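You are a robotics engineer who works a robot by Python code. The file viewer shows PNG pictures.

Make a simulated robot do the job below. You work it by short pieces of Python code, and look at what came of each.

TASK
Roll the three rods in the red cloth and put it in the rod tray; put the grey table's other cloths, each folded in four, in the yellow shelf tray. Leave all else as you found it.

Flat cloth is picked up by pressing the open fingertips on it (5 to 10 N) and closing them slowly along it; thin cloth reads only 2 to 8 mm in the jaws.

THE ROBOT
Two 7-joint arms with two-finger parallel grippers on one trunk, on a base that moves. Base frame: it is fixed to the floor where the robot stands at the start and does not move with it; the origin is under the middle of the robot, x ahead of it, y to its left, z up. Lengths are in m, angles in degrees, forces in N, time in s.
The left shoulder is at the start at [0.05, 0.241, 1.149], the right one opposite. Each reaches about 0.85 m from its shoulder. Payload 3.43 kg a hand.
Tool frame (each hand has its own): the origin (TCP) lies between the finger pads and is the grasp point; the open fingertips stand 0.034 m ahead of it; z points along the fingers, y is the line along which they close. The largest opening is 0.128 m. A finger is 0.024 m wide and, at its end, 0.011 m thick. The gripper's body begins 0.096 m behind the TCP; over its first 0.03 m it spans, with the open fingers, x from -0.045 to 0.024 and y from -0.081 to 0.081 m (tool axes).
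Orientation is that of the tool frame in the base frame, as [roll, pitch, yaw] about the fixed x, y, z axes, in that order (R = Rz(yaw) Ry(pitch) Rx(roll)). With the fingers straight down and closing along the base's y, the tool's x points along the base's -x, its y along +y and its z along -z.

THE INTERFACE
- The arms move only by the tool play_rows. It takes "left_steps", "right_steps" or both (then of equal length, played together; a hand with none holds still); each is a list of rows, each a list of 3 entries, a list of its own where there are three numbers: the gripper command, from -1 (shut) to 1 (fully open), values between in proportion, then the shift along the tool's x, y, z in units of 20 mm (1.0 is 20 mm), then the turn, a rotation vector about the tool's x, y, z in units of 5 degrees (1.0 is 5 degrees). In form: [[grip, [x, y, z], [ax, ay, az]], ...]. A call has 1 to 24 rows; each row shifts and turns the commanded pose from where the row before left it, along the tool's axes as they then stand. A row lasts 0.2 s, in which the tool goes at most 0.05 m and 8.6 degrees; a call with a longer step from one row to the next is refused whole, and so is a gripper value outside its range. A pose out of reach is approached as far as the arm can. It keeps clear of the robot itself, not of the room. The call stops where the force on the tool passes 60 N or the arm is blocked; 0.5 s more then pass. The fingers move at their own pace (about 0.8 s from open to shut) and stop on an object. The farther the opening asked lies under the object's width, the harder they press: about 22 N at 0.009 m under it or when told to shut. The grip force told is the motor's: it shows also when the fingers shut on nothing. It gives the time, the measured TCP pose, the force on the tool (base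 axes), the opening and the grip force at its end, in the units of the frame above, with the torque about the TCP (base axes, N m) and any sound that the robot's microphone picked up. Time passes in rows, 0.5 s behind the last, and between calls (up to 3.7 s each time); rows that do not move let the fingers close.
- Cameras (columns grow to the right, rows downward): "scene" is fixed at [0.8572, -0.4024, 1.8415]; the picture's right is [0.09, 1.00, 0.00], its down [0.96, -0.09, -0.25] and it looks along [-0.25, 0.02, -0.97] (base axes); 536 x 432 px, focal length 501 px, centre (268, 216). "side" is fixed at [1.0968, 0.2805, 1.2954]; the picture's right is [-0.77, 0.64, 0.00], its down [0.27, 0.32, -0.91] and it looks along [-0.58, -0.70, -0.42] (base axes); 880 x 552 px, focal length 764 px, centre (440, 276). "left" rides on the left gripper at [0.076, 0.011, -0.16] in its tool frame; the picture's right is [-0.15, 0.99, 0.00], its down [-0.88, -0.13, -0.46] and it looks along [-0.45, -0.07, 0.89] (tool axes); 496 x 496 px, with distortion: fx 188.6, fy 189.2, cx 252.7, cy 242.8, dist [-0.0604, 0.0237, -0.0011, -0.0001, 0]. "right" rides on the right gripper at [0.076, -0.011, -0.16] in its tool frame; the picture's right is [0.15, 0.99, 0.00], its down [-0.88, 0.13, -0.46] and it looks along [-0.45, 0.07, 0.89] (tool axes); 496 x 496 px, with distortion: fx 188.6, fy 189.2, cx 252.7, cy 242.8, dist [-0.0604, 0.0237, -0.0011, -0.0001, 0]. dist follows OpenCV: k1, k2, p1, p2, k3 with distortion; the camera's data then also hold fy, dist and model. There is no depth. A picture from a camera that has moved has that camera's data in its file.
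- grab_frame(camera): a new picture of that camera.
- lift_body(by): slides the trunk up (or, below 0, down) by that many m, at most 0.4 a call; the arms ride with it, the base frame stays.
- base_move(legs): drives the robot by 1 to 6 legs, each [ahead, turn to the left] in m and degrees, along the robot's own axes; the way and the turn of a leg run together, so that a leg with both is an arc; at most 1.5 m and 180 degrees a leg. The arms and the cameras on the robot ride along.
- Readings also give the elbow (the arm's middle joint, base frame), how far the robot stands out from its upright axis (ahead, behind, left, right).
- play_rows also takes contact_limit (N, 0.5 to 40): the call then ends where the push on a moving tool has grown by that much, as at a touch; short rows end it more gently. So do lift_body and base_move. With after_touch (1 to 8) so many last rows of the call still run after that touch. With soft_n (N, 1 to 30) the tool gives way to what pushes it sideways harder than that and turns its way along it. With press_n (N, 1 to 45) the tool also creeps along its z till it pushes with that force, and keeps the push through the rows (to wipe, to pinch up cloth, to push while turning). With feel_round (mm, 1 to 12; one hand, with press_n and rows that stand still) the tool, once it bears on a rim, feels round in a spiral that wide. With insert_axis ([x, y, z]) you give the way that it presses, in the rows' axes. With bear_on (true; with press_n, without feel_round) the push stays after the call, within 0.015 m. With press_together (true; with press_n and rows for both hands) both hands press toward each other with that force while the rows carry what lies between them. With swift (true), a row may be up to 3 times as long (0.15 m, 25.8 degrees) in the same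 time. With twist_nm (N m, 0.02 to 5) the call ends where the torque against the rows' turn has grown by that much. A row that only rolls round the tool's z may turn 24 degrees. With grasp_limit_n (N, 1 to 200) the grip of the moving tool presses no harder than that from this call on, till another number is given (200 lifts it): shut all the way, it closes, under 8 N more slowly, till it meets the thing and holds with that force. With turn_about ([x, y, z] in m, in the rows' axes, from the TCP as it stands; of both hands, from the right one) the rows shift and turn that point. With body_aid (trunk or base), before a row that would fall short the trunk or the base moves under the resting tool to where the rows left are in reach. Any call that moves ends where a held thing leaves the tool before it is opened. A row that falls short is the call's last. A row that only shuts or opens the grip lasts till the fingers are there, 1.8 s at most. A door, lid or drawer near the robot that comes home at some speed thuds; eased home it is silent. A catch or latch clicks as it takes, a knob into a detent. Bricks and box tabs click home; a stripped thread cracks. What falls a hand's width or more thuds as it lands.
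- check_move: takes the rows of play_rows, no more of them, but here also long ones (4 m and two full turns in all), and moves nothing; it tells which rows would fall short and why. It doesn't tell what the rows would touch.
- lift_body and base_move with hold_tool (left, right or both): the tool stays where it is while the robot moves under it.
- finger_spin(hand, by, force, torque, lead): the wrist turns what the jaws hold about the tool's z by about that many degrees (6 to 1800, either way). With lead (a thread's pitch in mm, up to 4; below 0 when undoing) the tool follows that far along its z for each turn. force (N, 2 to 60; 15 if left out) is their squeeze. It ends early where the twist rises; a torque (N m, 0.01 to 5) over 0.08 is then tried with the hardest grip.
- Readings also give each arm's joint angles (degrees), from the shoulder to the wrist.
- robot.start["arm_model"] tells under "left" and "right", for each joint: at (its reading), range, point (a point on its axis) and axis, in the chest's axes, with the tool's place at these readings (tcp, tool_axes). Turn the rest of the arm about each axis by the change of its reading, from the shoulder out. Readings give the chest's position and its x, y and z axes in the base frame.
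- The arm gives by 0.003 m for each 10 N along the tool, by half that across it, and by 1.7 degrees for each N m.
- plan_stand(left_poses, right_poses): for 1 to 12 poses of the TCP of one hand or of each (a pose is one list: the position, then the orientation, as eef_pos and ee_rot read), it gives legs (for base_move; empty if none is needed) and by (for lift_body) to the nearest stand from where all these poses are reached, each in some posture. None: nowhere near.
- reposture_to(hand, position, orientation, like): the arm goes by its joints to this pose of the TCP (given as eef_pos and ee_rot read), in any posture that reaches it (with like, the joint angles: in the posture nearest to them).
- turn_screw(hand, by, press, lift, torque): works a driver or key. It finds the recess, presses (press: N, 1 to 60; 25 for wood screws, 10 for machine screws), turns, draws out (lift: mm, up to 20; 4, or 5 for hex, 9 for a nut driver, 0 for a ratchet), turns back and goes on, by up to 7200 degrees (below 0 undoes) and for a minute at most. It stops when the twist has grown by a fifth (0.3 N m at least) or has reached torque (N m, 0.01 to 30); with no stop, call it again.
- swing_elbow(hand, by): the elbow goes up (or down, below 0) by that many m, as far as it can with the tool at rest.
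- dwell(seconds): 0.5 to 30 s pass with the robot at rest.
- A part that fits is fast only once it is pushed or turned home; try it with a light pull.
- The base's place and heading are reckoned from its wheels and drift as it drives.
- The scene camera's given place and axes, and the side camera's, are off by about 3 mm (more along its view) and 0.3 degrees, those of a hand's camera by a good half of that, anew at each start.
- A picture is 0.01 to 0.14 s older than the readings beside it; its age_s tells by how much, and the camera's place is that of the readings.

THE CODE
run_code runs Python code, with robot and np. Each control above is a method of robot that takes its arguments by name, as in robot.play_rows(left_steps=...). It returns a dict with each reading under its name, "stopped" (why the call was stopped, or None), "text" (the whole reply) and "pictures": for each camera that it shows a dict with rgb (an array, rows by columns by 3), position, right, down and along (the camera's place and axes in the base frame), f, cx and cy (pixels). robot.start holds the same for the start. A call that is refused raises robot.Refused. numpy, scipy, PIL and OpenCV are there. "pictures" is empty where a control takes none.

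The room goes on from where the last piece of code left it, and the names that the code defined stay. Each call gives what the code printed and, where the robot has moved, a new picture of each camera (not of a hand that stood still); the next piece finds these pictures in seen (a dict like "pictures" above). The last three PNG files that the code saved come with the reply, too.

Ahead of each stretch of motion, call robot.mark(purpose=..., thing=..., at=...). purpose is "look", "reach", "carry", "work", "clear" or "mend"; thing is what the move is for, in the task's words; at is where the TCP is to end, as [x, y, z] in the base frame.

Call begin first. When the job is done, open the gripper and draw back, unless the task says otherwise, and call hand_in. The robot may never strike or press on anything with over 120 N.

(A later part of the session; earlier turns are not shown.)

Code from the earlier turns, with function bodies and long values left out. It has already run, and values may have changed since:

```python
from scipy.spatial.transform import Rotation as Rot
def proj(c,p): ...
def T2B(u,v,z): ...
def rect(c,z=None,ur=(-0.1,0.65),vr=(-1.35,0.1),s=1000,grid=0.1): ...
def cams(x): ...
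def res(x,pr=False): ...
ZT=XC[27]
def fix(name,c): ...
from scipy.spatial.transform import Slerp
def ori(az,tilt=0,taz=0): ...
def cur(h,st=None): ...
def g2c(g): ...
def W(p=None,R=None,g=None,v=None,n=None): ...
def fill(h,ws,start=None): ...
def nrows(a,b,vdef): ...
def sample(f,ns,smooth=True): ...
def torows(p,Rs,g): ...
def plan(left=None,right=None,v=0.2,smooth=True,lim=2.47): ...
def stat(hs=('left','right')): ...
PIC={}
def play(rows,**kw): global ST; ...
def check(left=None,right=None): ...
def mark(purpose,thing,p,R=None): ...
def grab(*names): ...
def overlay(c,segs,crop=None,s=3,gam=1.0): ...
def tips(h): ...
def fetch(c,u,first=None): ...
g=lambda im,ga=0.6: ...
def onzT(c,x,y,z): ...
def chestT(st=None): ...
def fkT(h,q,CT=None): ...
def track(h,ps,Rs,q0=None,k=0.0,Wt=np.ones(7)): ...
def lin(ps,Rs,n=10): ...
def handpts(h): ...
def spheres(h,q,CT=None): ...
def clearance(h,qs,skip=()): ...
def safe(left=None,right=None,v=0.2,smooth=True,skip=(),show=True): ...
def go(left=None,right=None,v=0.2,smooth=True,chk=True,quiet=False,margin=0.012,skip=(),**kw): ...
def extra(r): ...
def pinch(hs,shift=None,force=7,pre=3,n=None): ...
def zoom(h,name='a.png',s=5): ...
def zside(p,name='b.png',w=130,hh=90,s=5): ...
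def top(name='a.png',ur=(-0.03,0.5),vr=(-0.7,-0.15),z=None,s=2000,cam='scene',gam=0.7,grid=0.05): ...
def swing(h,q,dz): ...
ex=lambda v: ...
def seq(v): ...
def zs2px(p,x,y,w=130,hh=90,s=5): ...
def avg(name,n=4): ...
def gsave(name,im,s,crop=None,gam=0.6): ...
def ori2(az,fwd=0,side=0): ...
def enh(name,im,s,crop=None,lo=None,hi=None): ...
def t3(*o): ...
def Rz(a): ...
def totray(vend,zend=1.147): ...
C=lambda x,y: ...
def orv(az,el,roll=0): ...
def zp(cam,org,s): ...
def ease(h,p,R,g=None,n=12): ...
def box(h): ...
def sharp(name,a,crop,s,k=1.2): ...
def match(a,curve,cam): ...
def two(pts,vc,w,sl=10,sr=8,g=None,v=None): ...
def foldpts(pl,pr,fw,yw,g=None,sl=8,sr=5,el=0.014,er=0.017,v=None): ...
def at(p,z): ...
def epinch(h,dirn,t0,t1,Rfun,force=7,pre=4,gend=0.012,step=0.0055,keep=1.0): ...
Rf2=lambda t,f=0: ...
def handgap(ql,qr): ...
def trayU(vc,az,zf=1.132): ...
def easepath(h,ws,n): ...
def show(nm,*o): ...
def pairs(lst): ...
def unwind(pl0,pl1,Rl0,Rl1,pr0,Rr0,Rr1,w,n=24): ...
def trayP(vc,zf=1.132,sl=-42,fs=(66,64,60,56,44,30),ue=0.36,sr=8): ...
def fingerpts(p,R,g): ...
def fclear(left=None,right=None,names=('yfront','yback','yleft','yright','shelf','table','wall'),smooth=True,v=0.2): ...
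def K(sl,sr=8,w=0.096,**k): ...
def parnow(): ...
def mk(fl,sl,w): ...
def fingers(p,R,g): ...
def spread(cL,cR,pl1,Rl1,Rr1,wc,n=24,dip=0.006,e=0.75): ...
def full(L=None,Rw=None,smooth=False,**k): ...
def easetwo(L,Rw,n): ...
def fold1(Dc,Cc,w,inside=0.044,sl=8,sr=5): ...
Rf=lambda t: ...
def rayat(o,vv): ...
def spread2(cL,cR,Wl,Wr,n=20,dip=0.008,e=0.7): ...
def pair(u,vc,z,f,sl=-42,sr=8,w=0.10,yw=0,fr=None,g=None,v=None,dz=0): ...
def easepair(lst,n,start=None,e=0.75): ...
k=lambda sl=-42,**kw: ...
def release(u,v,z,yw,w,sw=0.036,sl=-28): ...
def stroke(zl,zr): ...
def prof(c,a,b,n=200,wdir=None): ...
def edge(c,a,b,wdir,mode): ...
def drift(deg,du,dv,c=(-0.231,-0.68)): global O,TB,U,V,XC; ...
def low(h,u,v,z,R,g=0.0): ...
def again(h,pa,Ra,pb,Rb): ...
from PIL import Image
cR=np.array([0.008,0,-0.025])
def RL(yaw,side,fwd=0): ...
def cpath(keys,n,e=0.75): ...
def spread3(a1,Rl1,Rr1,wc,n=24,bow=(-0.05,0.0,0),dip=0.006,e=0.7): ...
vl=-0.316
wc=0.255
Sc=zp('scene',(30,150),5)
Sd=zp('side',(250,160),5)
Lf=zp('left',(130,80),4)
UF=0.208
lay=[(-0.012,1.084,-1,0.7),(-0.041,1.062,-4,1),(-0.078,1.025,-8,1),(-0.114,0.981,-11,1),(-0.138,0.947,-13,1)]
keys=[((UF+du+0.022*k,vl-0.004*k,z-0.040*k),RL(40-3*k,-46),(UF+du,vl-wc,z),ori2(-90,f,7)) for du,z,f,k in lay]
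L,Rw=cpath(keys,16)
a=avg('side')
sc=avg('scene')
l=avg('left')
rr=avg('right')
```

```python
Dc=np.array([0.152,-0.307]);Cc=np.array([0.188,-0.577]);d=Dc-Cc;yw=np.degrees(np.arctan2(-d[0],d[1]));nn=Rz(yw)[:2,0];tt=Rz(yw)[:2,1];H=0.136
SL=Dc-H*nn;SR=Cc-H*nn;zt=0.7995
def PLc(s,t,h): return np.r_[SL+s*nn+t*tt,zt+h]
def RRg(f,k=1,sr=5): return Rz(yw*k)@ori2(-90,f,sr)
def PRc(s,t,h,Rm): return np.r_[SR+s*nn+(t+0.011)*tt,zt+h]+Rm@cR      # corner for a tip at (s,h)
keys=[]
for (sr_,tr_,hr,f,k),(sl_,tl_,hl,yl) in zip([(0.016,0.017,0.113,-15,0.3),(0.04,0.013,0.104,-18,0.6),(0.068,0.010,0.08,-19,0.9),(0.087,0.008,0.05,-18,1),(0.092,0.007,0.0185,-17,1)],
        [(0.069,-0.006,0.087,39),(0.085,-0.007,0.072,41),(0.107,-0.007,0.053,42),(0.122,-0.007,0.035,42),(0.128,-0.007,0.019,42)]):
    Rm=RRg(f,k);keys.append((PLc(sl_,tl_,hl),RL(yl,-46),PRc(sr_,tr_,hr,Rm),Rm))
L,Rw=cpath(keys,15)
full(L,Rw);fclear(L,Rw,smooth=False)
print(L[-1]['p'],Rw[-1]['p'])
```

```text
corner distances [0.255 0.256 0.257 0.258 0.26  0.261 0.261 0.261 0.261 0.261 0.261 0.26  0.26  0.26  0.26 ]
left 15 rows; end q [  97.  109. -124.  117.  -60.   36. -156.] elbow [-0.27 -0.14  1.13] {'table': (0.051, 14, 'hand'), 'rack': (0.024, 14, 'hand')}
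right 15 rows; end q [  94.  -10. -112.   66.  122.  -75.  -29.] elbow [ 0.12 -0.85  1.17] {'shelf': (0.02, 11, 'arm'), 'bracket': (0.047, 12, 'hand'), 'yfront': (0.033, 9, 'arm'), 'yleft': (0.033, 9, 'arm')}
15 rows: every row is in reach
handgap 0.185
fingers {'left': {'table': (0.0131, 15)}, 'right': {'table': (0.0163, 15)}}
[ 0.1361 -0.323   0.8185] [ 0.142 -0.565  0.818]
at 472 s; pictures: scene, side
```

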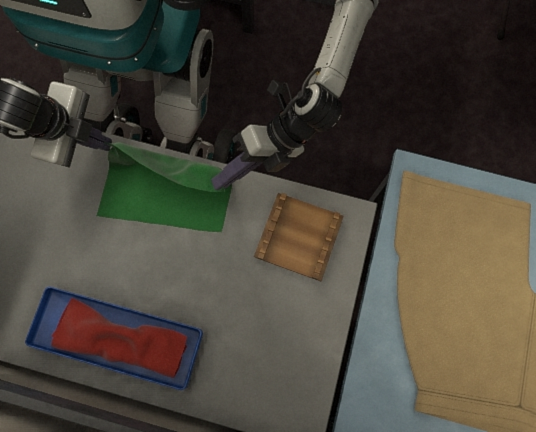

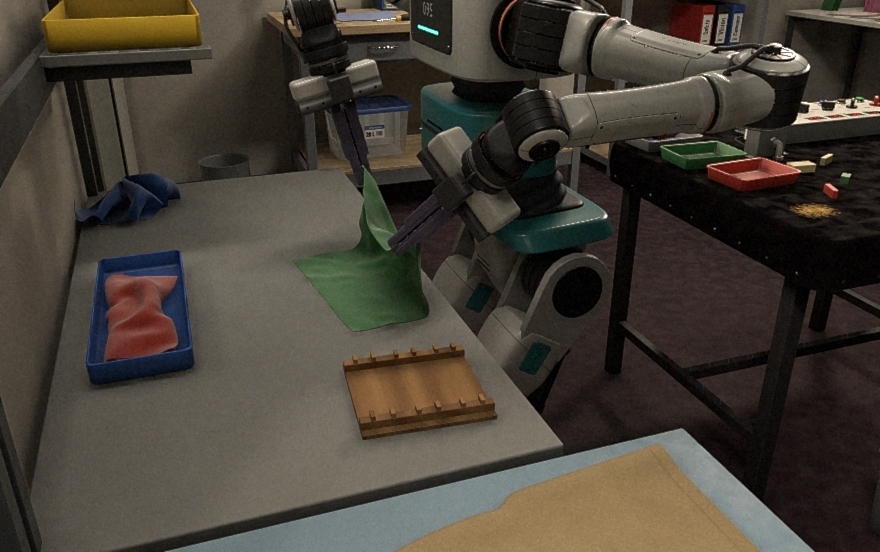

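```python
keys=[]
for (sr_,tr_,hr,f,k),(sl_,tl_,hl,yl) in zip([(0.016,0.017,0.113,-14,0.3),(0.04,0.014,0.104,-15,0.6),(0.068,0.011,0.08,-15,0.9),(0.087,0.009,0.05,-14,1),(0.093,0.008,0.0185,-14,1)],
        [(0.069,-0.006,0.087,39),(0.085,-0.007,0.072,41),(0.107,-0.007,0.053,42),(0.122,-0.007,0.035,42),(0.128,-0.007,0.019,42)]):
    Rm=RRg(f,k);keys.append((PLc(sl_,tl_,hl),RL(yl,-46),PRc(sr_,tr_,hr,Rm),Rm))
L,Rw=cpath(keys,15)
full(L,Rw)
mark('work','green cloth',L[-1]['p'],L[-1]['R'])
r=go(L,Rw,smooth=False)
a=avg('side');sc=avg('scene');l=avg('left');rr=avg('right')
gsave('s.png',a,4,(260,190,480,350),0.7)
gsave('t.png',rect(PIC['scene'],ur=(-0.04,0.30),vr=(-0.66,-0.2),s=2000,grid=0.05),1,None,0.7)
gsave('h.png',np.hstack([l,rr]),1.5,None,0.7)
```

```text
corner distances [0.255 0.256 0.257 0.258 0.259 0.26  0.26  0.261 0.26  0.26  0.26  0.26  0.259 0.259 0.259]
left 15 rows; end q [  97.  109. -124.  117.  -60.   36. -156.] elbow [-0.27 -0.14  1.13] {'table': (0.051, 14, 'hand'), 'rack': (0.024, 14, 'hand')}
right 15 rows; end q [  96.  -10. -113.   70.  120.  -71.  -26.] elbow [ 0.12 -0.85  1.18] {'shelf': (0.031, 12, 'arm'), 'bracket': (0.057, 14, 'hand'), 'yfront': (0.044, 11, 'arm'), 'yleft': (0.044, 11, 'arm')}
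15 rows: every row is in reach
handgap 0.185
left tip [ 0.1356 -0.3228  0.8185] z [ 0.48 -0.53 -0.7 ] x [-0.74 -0.67 -0.  ] gap 0.002 gf 21.7 F [-1.6 -1.   1.9] q [103.1, 110.7, -128.3, 117.8, -63.6, 38.2, -153.9] elb [-0.27 -0.14  1.12]
right tip [ 0.1424 -0.563   0.8173] z [-0.25  0.06 -0.97] x [ 0.11 -0.99 -0.09] gap 0.002 gf 21.8 F [-0.5  0.4  0.4] q [99.1, -10.9, -116.8, 69.8, 125.6, -68.5, -28.4] elb [ 0.12 -0.84  1.19]
at 475 s; pictures: scene, right, left, side, s.png, t.png, h.png
```

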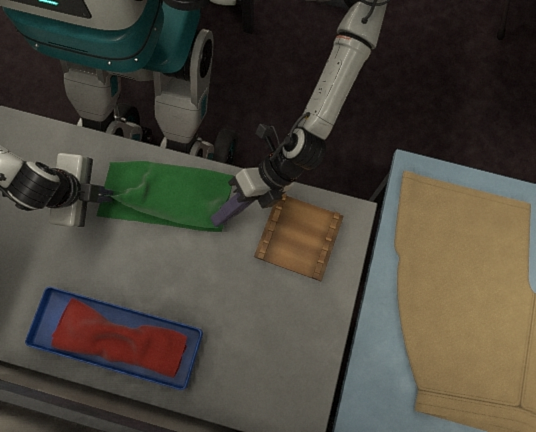

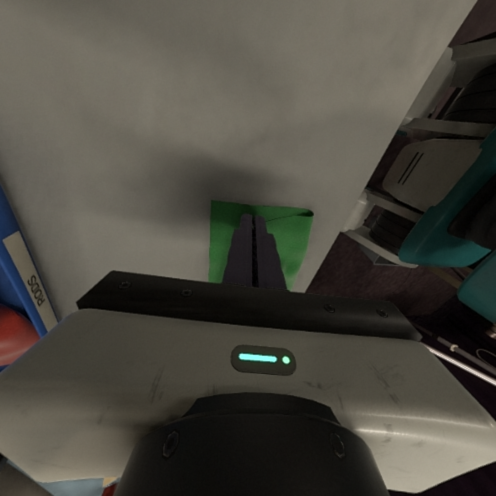

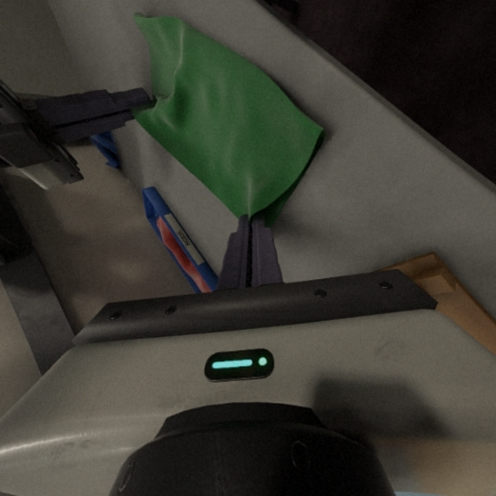

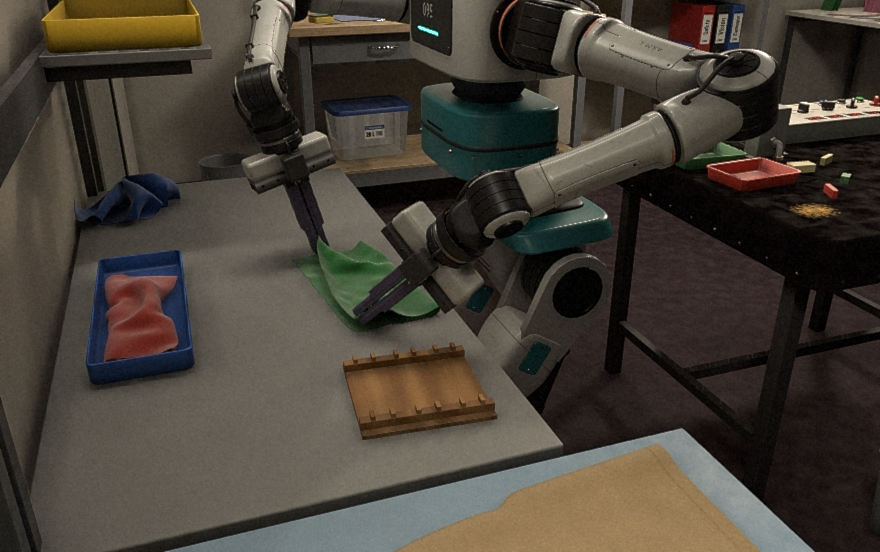

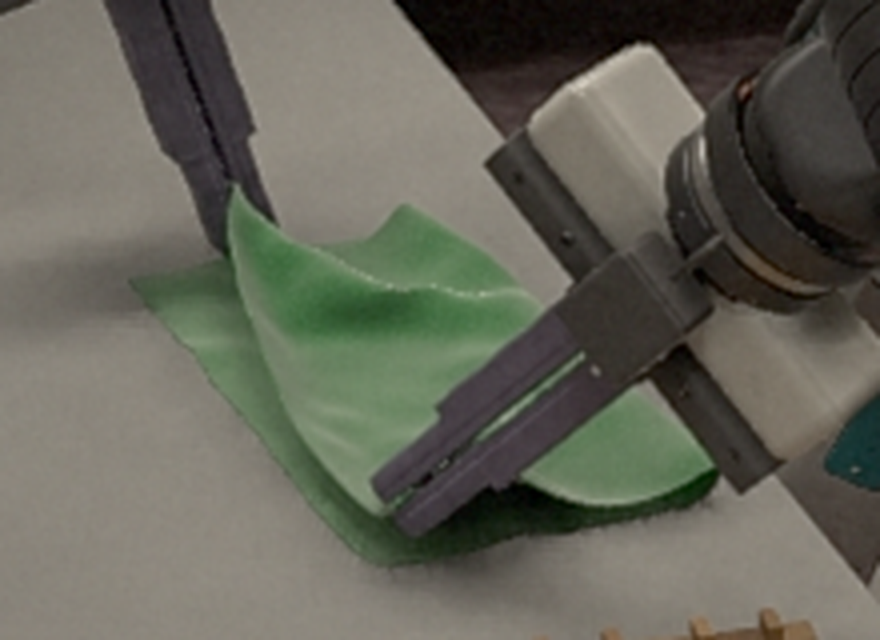

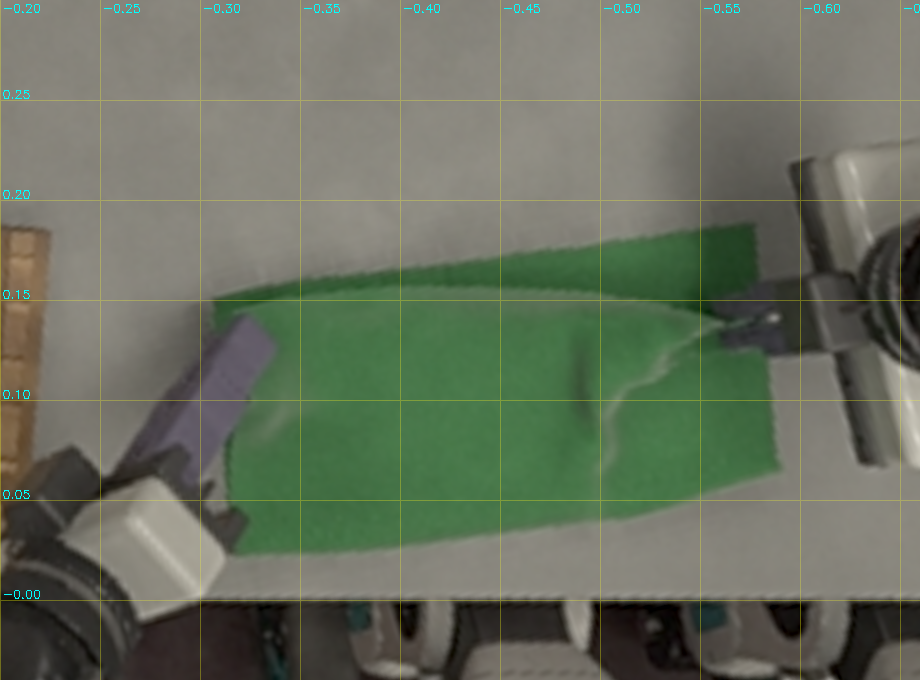

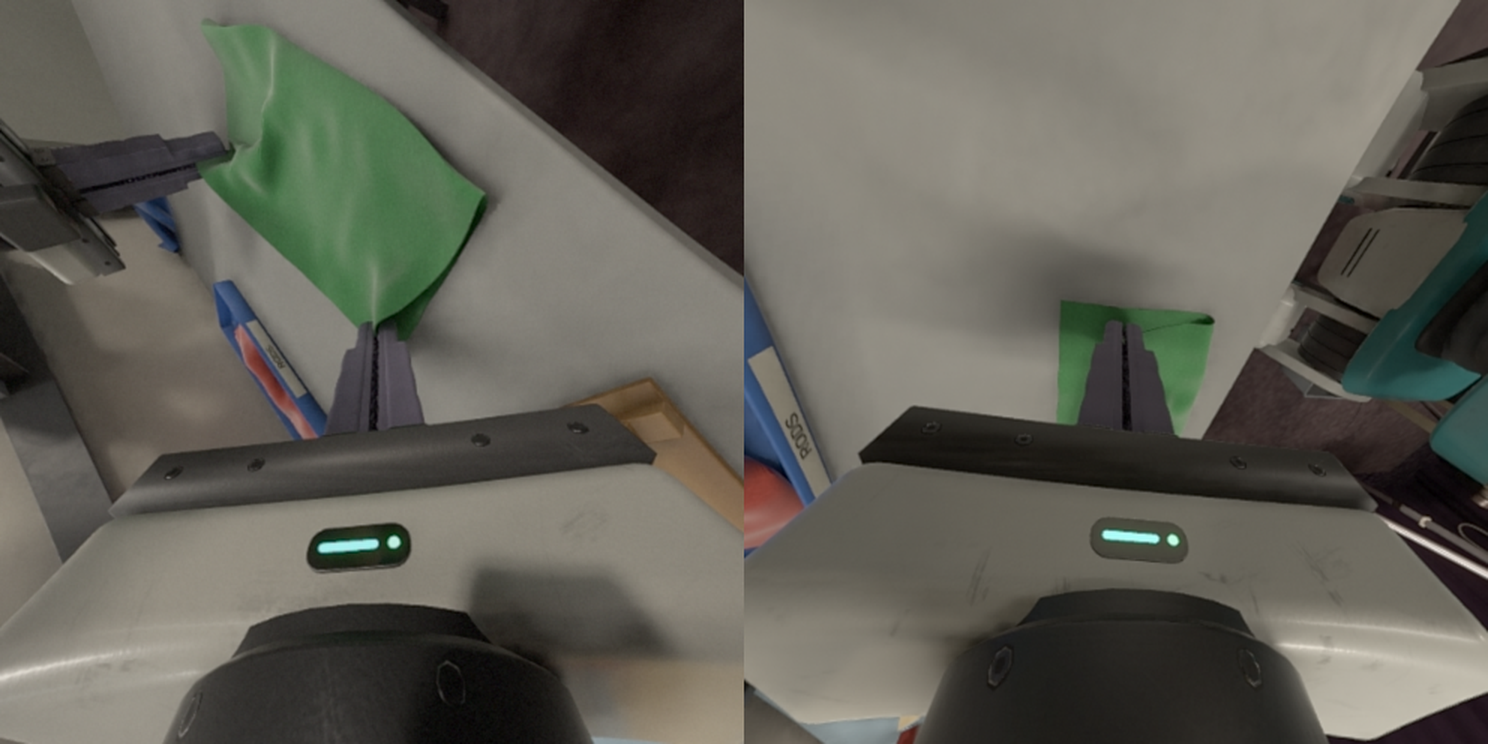

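```python
pl,Rl=cur('left');pr,Rr_=cur('right');n3=np.r_[nn,0];t3_=np.r_[tt,0]
pr0=np.r_[pr[:2],0]
Rw=[W(pr0+0.002*n3+[0,0,0.817],RRg(-13),0.02,n=3),W(pr0+0.028*n3-0.003*t3_+[0,0,0.8145],RRg(-8),0.02,n=3),W(pr0+0.052*n3-0.005*t3_+[0,0,0.8145],RRg(-2),0.02,n=3),W(pr0+0.060*n3-0.008*t3_+[0,0,0.842],RRg(2),0.022,n=2)]
L=[W(pl+0.003*n3+[0,0,0.003],None,0.016,n=3),W(pl+0.012*n3+0.012*t3_+[0,0,0.003],None,0.016,n=3),W(pl+0.026*n3+0.028*t3_+[0,0,0.007],None,0.016,n=3),W(pl+0.032*n3+0.03*t3_+[0,0,0.035],RL(42,-42),0.018,n=2)]
Rw2=[W((0.175,-0.62,0.885),Rz(5)@ori2(-90,12,22),0.03,n=3),W((0.14,-0.70,0.915),orv(78,-42,180),0.04,n=4),W((0.12,-0.76,0.93),orv(74,-25,180),0.04,n=4)]
L2=[W((0.15,-0.335,0.895),RL(55,-33),0.024,n=3),W((0.115,-0.40,0.91),RL(75,-20),0.031,n=4),W((0.09,-0.46,0.905),RL(90,-12),0.031,n=4)]
full(L+L2,Rw+Rw2,smooth=True);fclear(L+L2,Rw+Rw2)
Rp=Rz(10)@ori2(-90,4,-6)
safe(L+L2+[W((0.075,-0.575,0.85),Rp,n=5),W((0.075,-0.575,0.803),Rp,n=3)],None)
check(L+L2+[W((0.075,-0.575,0.85),Rp,n=5),W((0.075,-0.575,0.803),Rp,n=3)],Rw+Rw2+[W(),W()])
```

```text
left 22 rows; end q [ 94.  64. -89. 144. -97.  89.  -9.] elbow [-0.03 -0.17  1.16] {'table': (0.053, 0, 'hand'), 'rack': (0.025, 0, 'hand')}
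right 22 rows; end q [  85.   82. -111.  136.  131.  -18.  -66.] elbow [-0.12 -1.22  1.14] {'shelf': (0.031, 7, 'arm'), 'bracket': (0.053, 11, 'hand'), 'yfront': (0.045, 6, 'arm'), 'yleft': (0.045, 6, 'arm')}
22 rows: left hand would fall short: row 18, 19, 20, 21, 22 (row 18: joint 4 at its end (1 is at the shoulder); short by 0.021 m and 6.0 degrees; the last pose is in reach with the trunk moved by -0.05 m; with body_aid the robot looks for a place from which the rows are in reach)
handgap 0.219
fingers {'left': {'table': (0.0104, 6)}, 'right': {'table': (0.013, 5)}}
left 30 rows; end q [  79.   40.  -98.  135. -112.   81.   16.] elbow [ 0.06 -0.25  1.1 ] {'table': (0.053, 0, 'hand'), 'rack': (0.025, 0, 'hand')}
left hand would fall short: row 6, 7, 8 (row 6: joint 4 at its end (1 is at the shoulder); short by 0.021 m and 6.0 degrees; another posture of the arm reaches the last pose; with body_aid the robot looks for a place from which the rows are in reach)
at 475 s; pictures: scene, side
```

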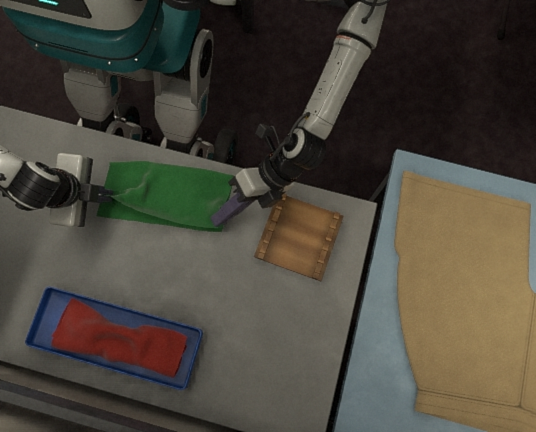

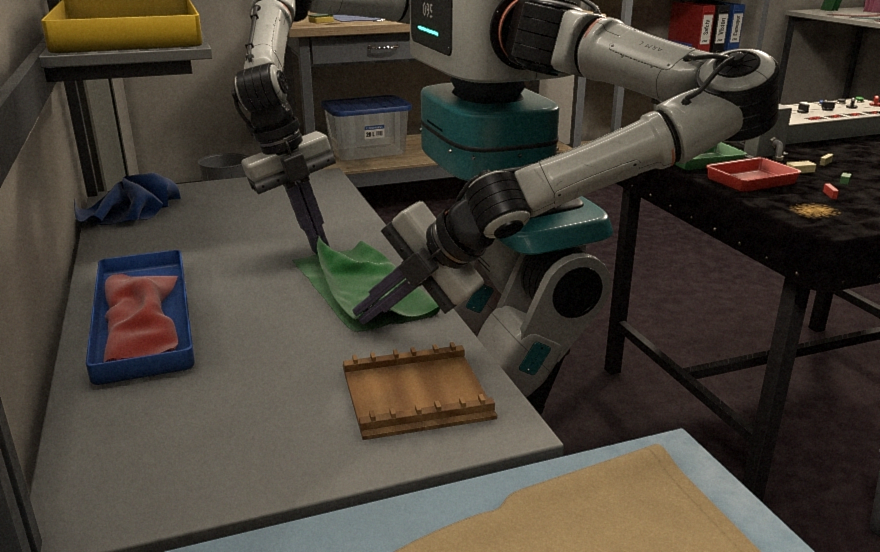

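```python
Rp=Rz(10)@ori2(-90,4,0);sl=Slerp([0,1],Rot.from_matrix([RL(42,-42),Rp]))
L2=[W((0.165,-0.335,0.885),sl(0.25).as_matrix(),0.024,n=3),W((0.145,-0.41,0.895),sl(0.6).as_matrix(),0.031,n=4),W((0.125,-0.475,0.89),sl(0.85).as_matrix(),0.031,n=4)]
Rw2=[W((0.175,-0.62,0.885),Rz(5)@ori2(-90,10,22),0.03,n=3),W((0.15,-0.70,0.915),orv(82,-42,180),0.04,n=4),W((0.135,-0.75,0.93),orv(80,-25,180),0.04,n=4)]
full(L+L2,Rw+Rw2,smooth=True)
ext=[W((0.078,-0.575,0.84),Rp,n=5),W((0.075,-0.575,0.803),Rp,n=3)]
safe(L+L2+ext,None)
t=check(L+L2+ext,Rw+Rw2+[W(),W()])
```

```text
left 22 rows; end q [ 94.  60. -93. 137. -97.  84. -12.] elbow [-0.01 -0.18  1.16] {'table': (0.053, 0, 'hand'), 'rack': (0.025, 0, 'hand')}
right 22 rows; end q [ 77.  76. -99. 129. 137. -26. -72.] elbow [-0.09 -1.22  1.13] {'shelf': (0.031, 7, 'arm'), 'bracket': (0.053, 11, 'hand'), 'yfront': (0.045, 6, 'arm'), 'yleft': (0.045, 6, 'arm')}
22 rows: every row is in reach
handgap 0.219
left 30 rows; end q [  83.   33. -101.  131. -108.   84.   20.] elbow [ 0.09 -0.28  1.11] {'table': (0.053, 0, 'hand'), 'rack': (0.025, 0, 'hand')}
every row is in reach
at 475 s; pictures: scene, side
```

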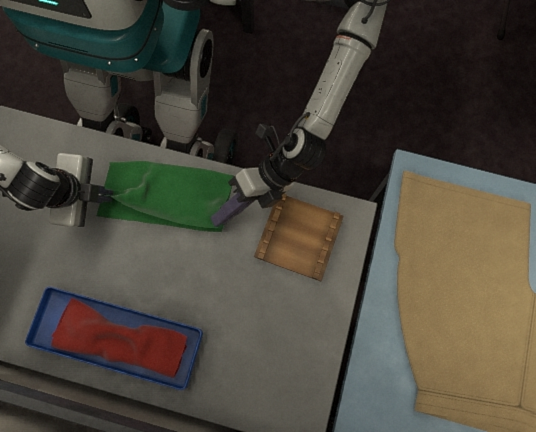

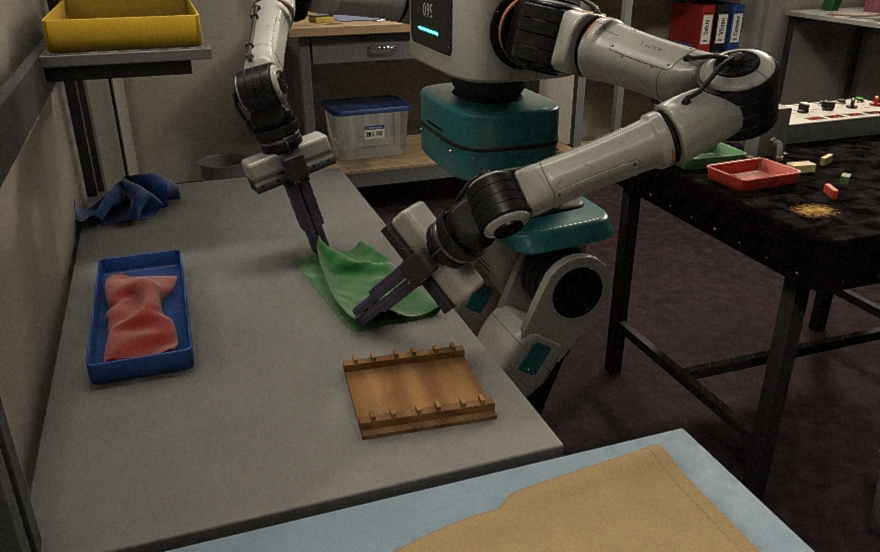

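```python
Rw[0]['n']=1;L[0]['n']=1
La=[W(None,None,0.016,n=1)]+L+L2;Ra=[W(None,None,0.02,n=1)]+Rw+Rw2
mark('clear','green cloth',L2[-1]['p'],L2[-1]['R'])
r=go(La,Ra)
a=avg('side');sc=avg('scene');l=avg('left');rr=avg('right')
gsave('s.png',a,4,(260,190,480,350),0.7)
gsave('t.png',np.hstack([rect(PIC[c],ur=(-0.04,0.26),vr=(-0.64,-0.26),s=2000,grid=0.05) for c in ('scene','left')]),1,None,0.7)
gsave('h.png',np.hstack([l,rr]),1.5,None,0.7)
```

```text
left tip [ 0.1253 -0.4754  0.8903] z [ 0.17 -0.04 -0.99] x [ 0.03 -1.    0.05] gap 0.0311 gf 0.1 F [ 0.8 -0.4 -1.1] q [104.3, 59.2, -104.4, 136.6, -95.3, 79.0, -10.6] elb [-0.01 -0.18  1.19]
right tip [ 0.1359 -0.7505  0.9306] z [ 0.15  0.89 -0.43] x [-0.08 -0.42 -0.9 ] gap 0.04 gf 0.1 F [-1.2  1.1 -1.3] q [84.2, 75.9, -106.8, 128.3, 139.9, -24.9, -74.1] elb [-0.09 -1.22  1.14]
at 480 s; pictures: scene, right, left, side, s.png, t.png, h.png
```

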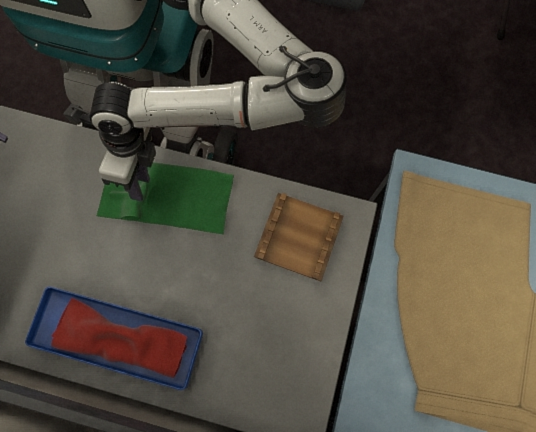

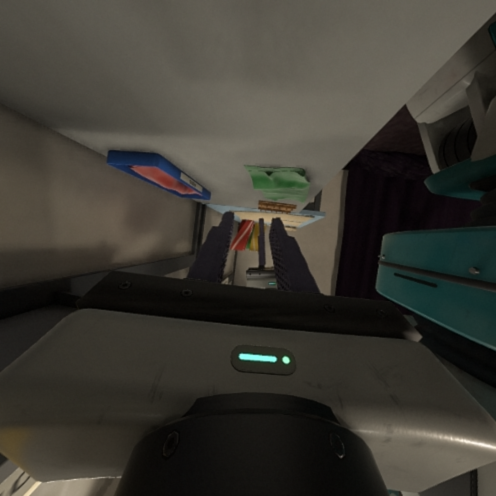

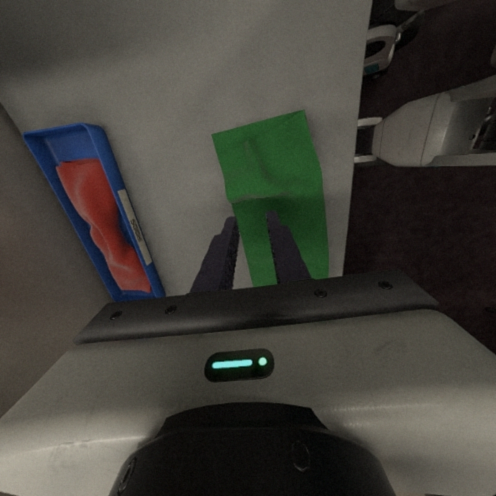

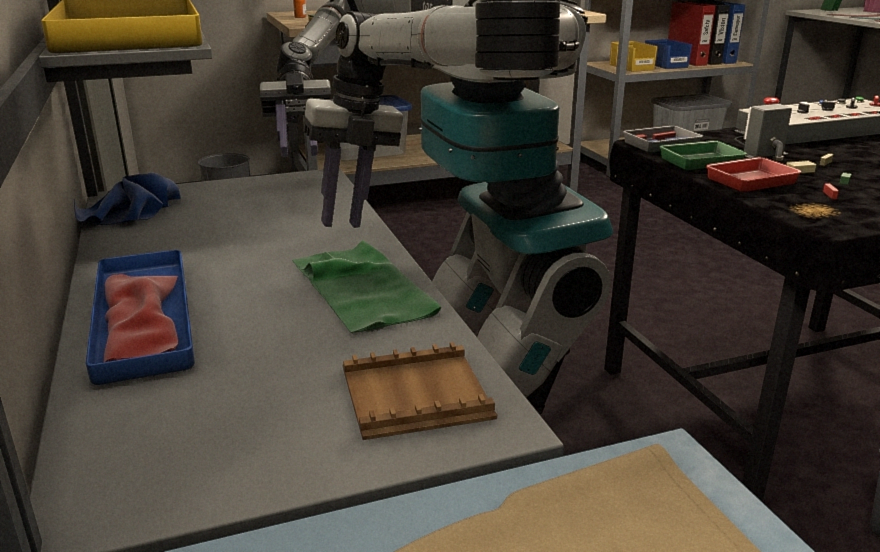

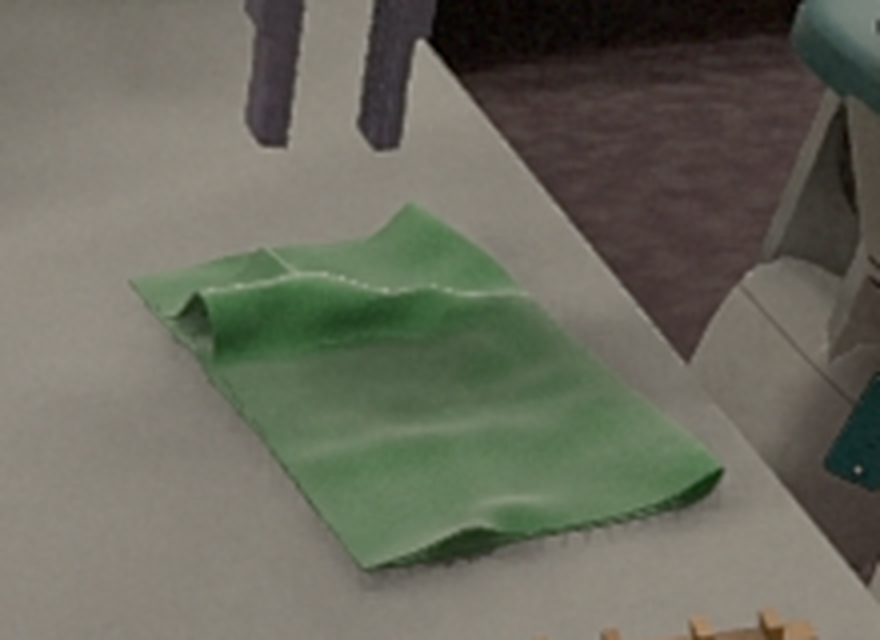

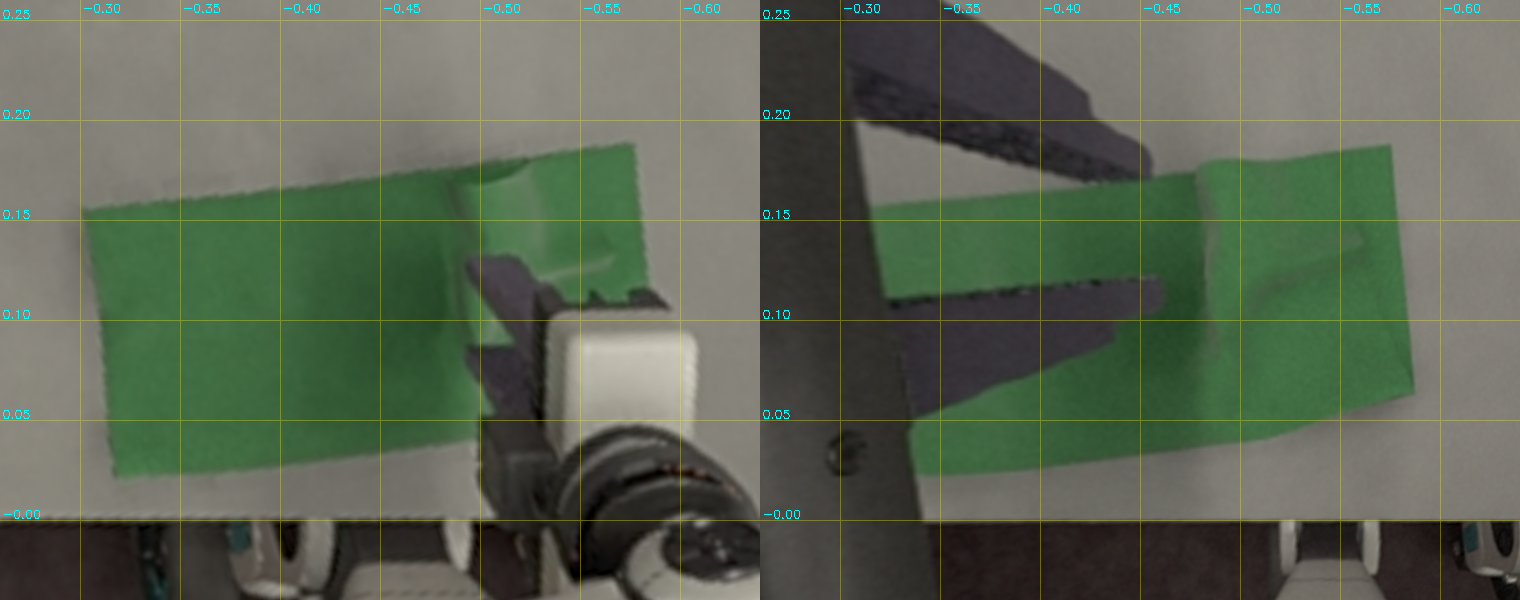

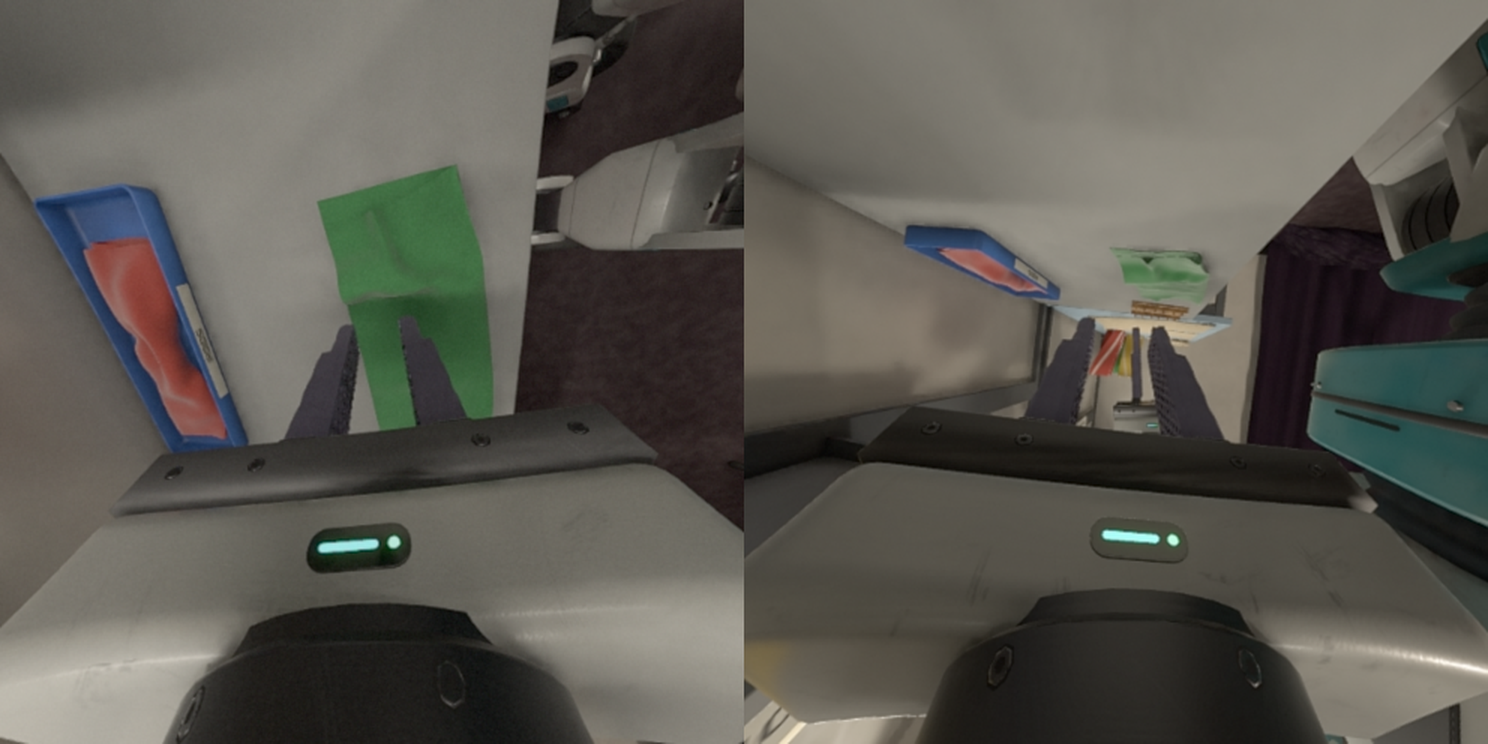

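```python
l=avg('left',10);a=avg('side',8);rr=avg('right',8);sc=avg('scene',8)
im=rect(PIC['left'],ur=(0.02,0.21),vr=(-0.61,-0.44),s=4500,grid=0)
g=im[...,1].astype(float);lo,hi=np.percentile(g[(im[...,1]>im[...,0]*1.4)],[1,99]);e=np.clip((g-lo)/(hi-lo),0,1)*255
im2=rect(PIC['scene'],ur=(0.02,0.21),vr=(-0.61,-0.44),s=4500,grid=0);g2=im2[...,1].astype(float);lo,hi=np.percentile(g2[(im2[...,1]>im2[...,0]*1.4)],[1,99]);e2=np.clip((g2-lo)/(hi-lo),0,1)*255
Image.fromarray(np.hstack([e,e2]).astype(np.uint8)).save('e.png')
gsave('r.png',rr,12,(235,155,320,205),0.7)
gsave('s.png',a,9,(285,230,400,295),0.7)
```

```text
at 480 s; pictures: e.png, r.png, s.png
```

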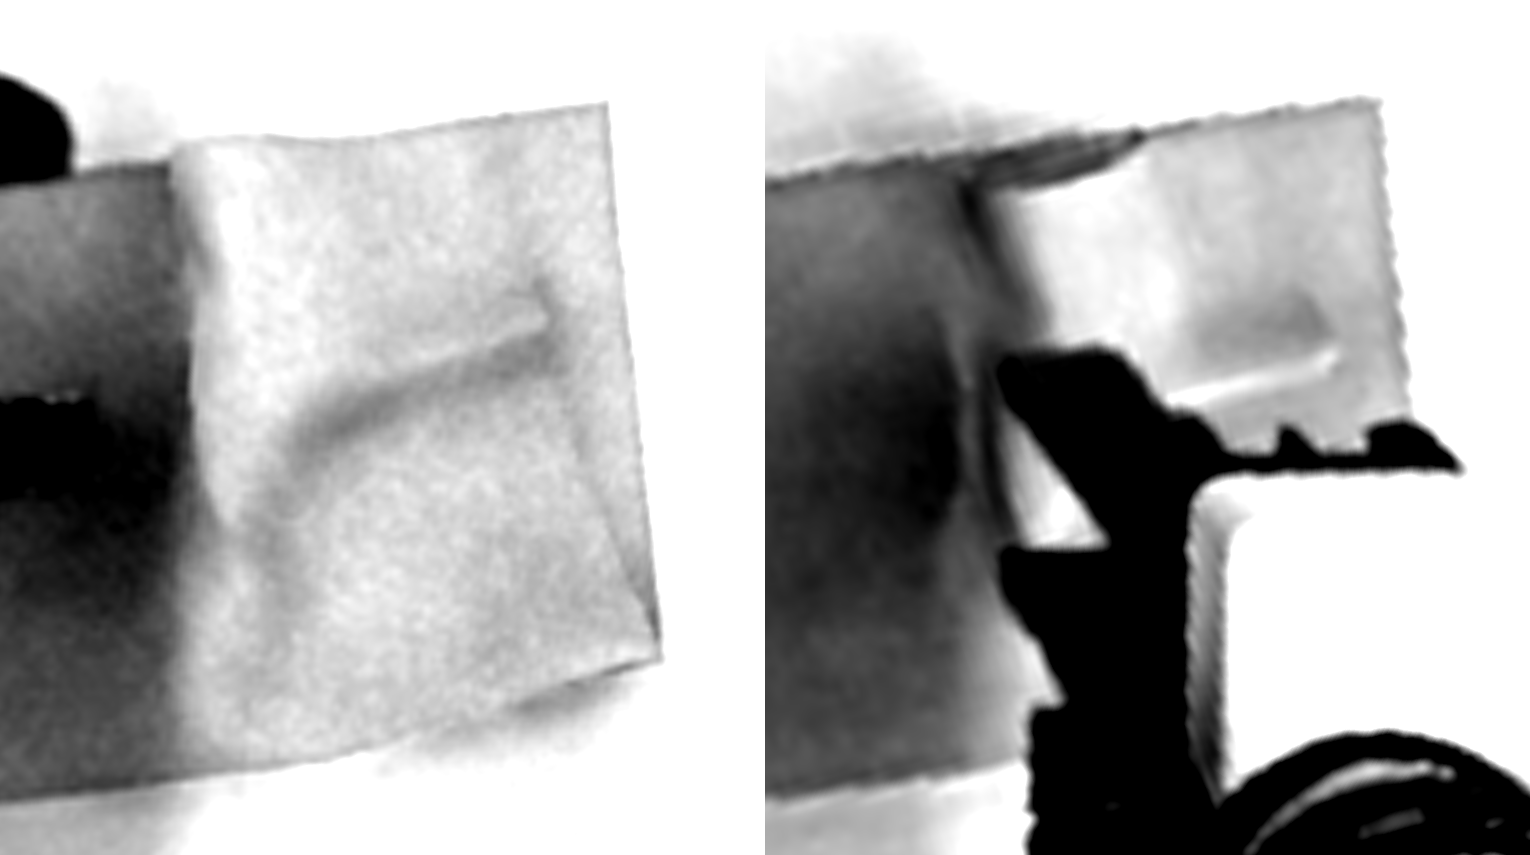

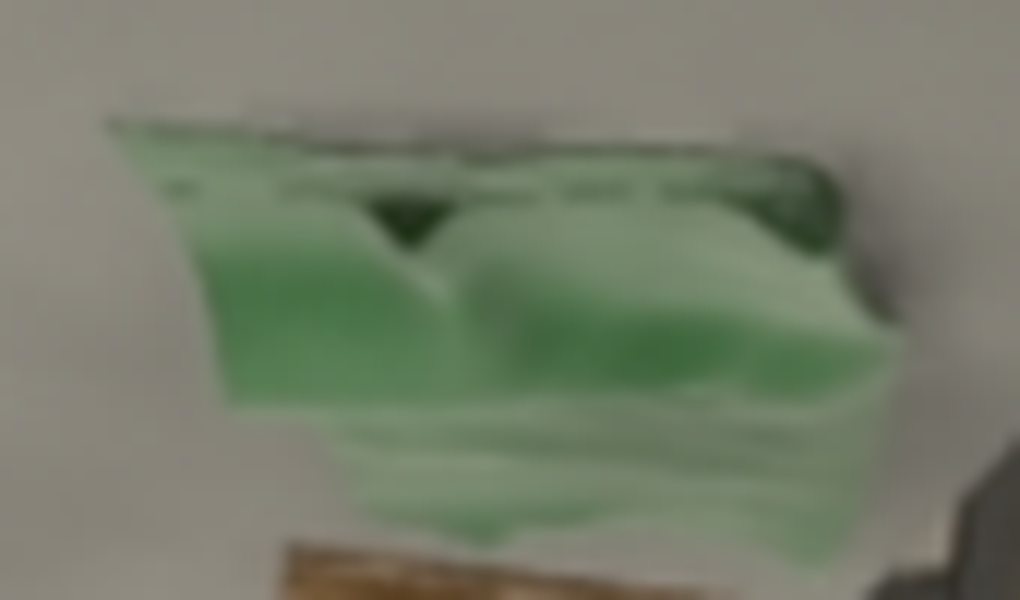

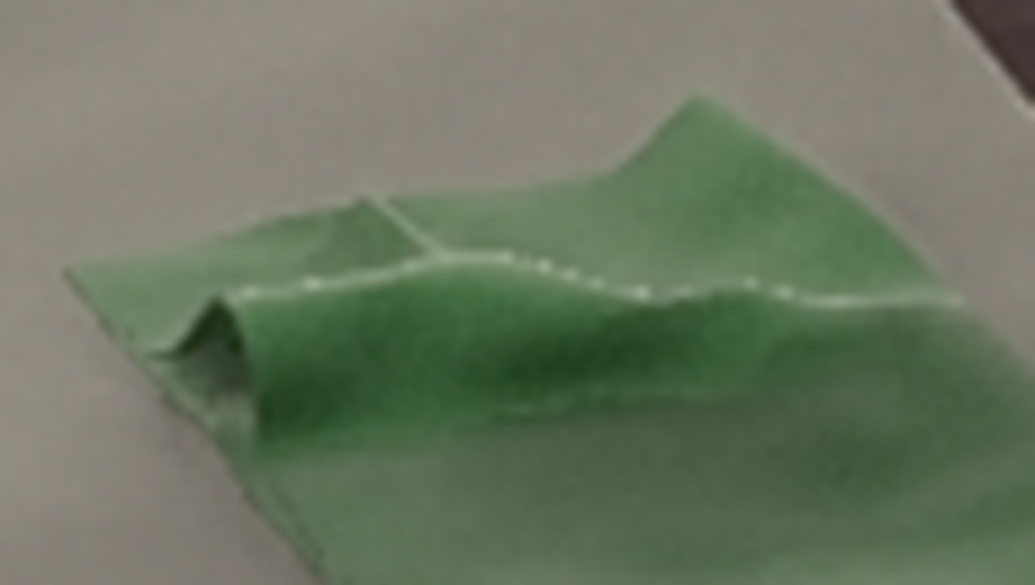

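```python
Sd=zp('side',(285,230),9)
q=proj(PIC['left'],T2B(0.0633,-0.5867,ZT)[None])[0]
print('loop top',t3(Sd(695,97),('left',*q)))
YW=13;Rf=lambda t:Rz(YW)@ori2(-90,t,0)
pp=np.array([0.0682,-0.5695,0.8035])
L=easepath('left',[W(pp+[0.012,0.025,0.062],Rf(5),0.034),W(pp+[0.0005,0.001,0.028],Rf(4),0.034),W(pp,Rf(4),0.034)],11)
full(L)
mark('reach','green cloth',pp,Rf(4))
r=go(L,smooth=False)
l=avg('left',6);a=avg('side');rr=avg('right')
gsave('l.png',l,5,(170,140,340,270),0.6)
gsave('r.png',rr,10,(235,150,330,215),0.7)
gsave('s.png',a,6,(285,190,420,295),0.7)
```

```text
loop top (array([ 0.0669, -0.5848,  0.8117]), np.float64(0.0026))
left 11 rows; end q [  91.   33. -109.  133. -106.   78.   25.] elbow [ 0.09 -0.29  1.15] {}
11 rows: every row is in reach
left tip [ 0.068  -0.5692  0.8033] z [ 0.07  0.02 -1.  ] x [ 0.22 -0.98  0.  ] gap 0.0339 gf 0.1 F [0.6 0.2 1.7] q [91.9, 32.2, -110.0, 133.3, -106.0, 77.0, 26.0] elb [ 0.09 -0.29  1.15]
at 483 s; pictures: scene, left, side, l.png, r.png, s.png
```

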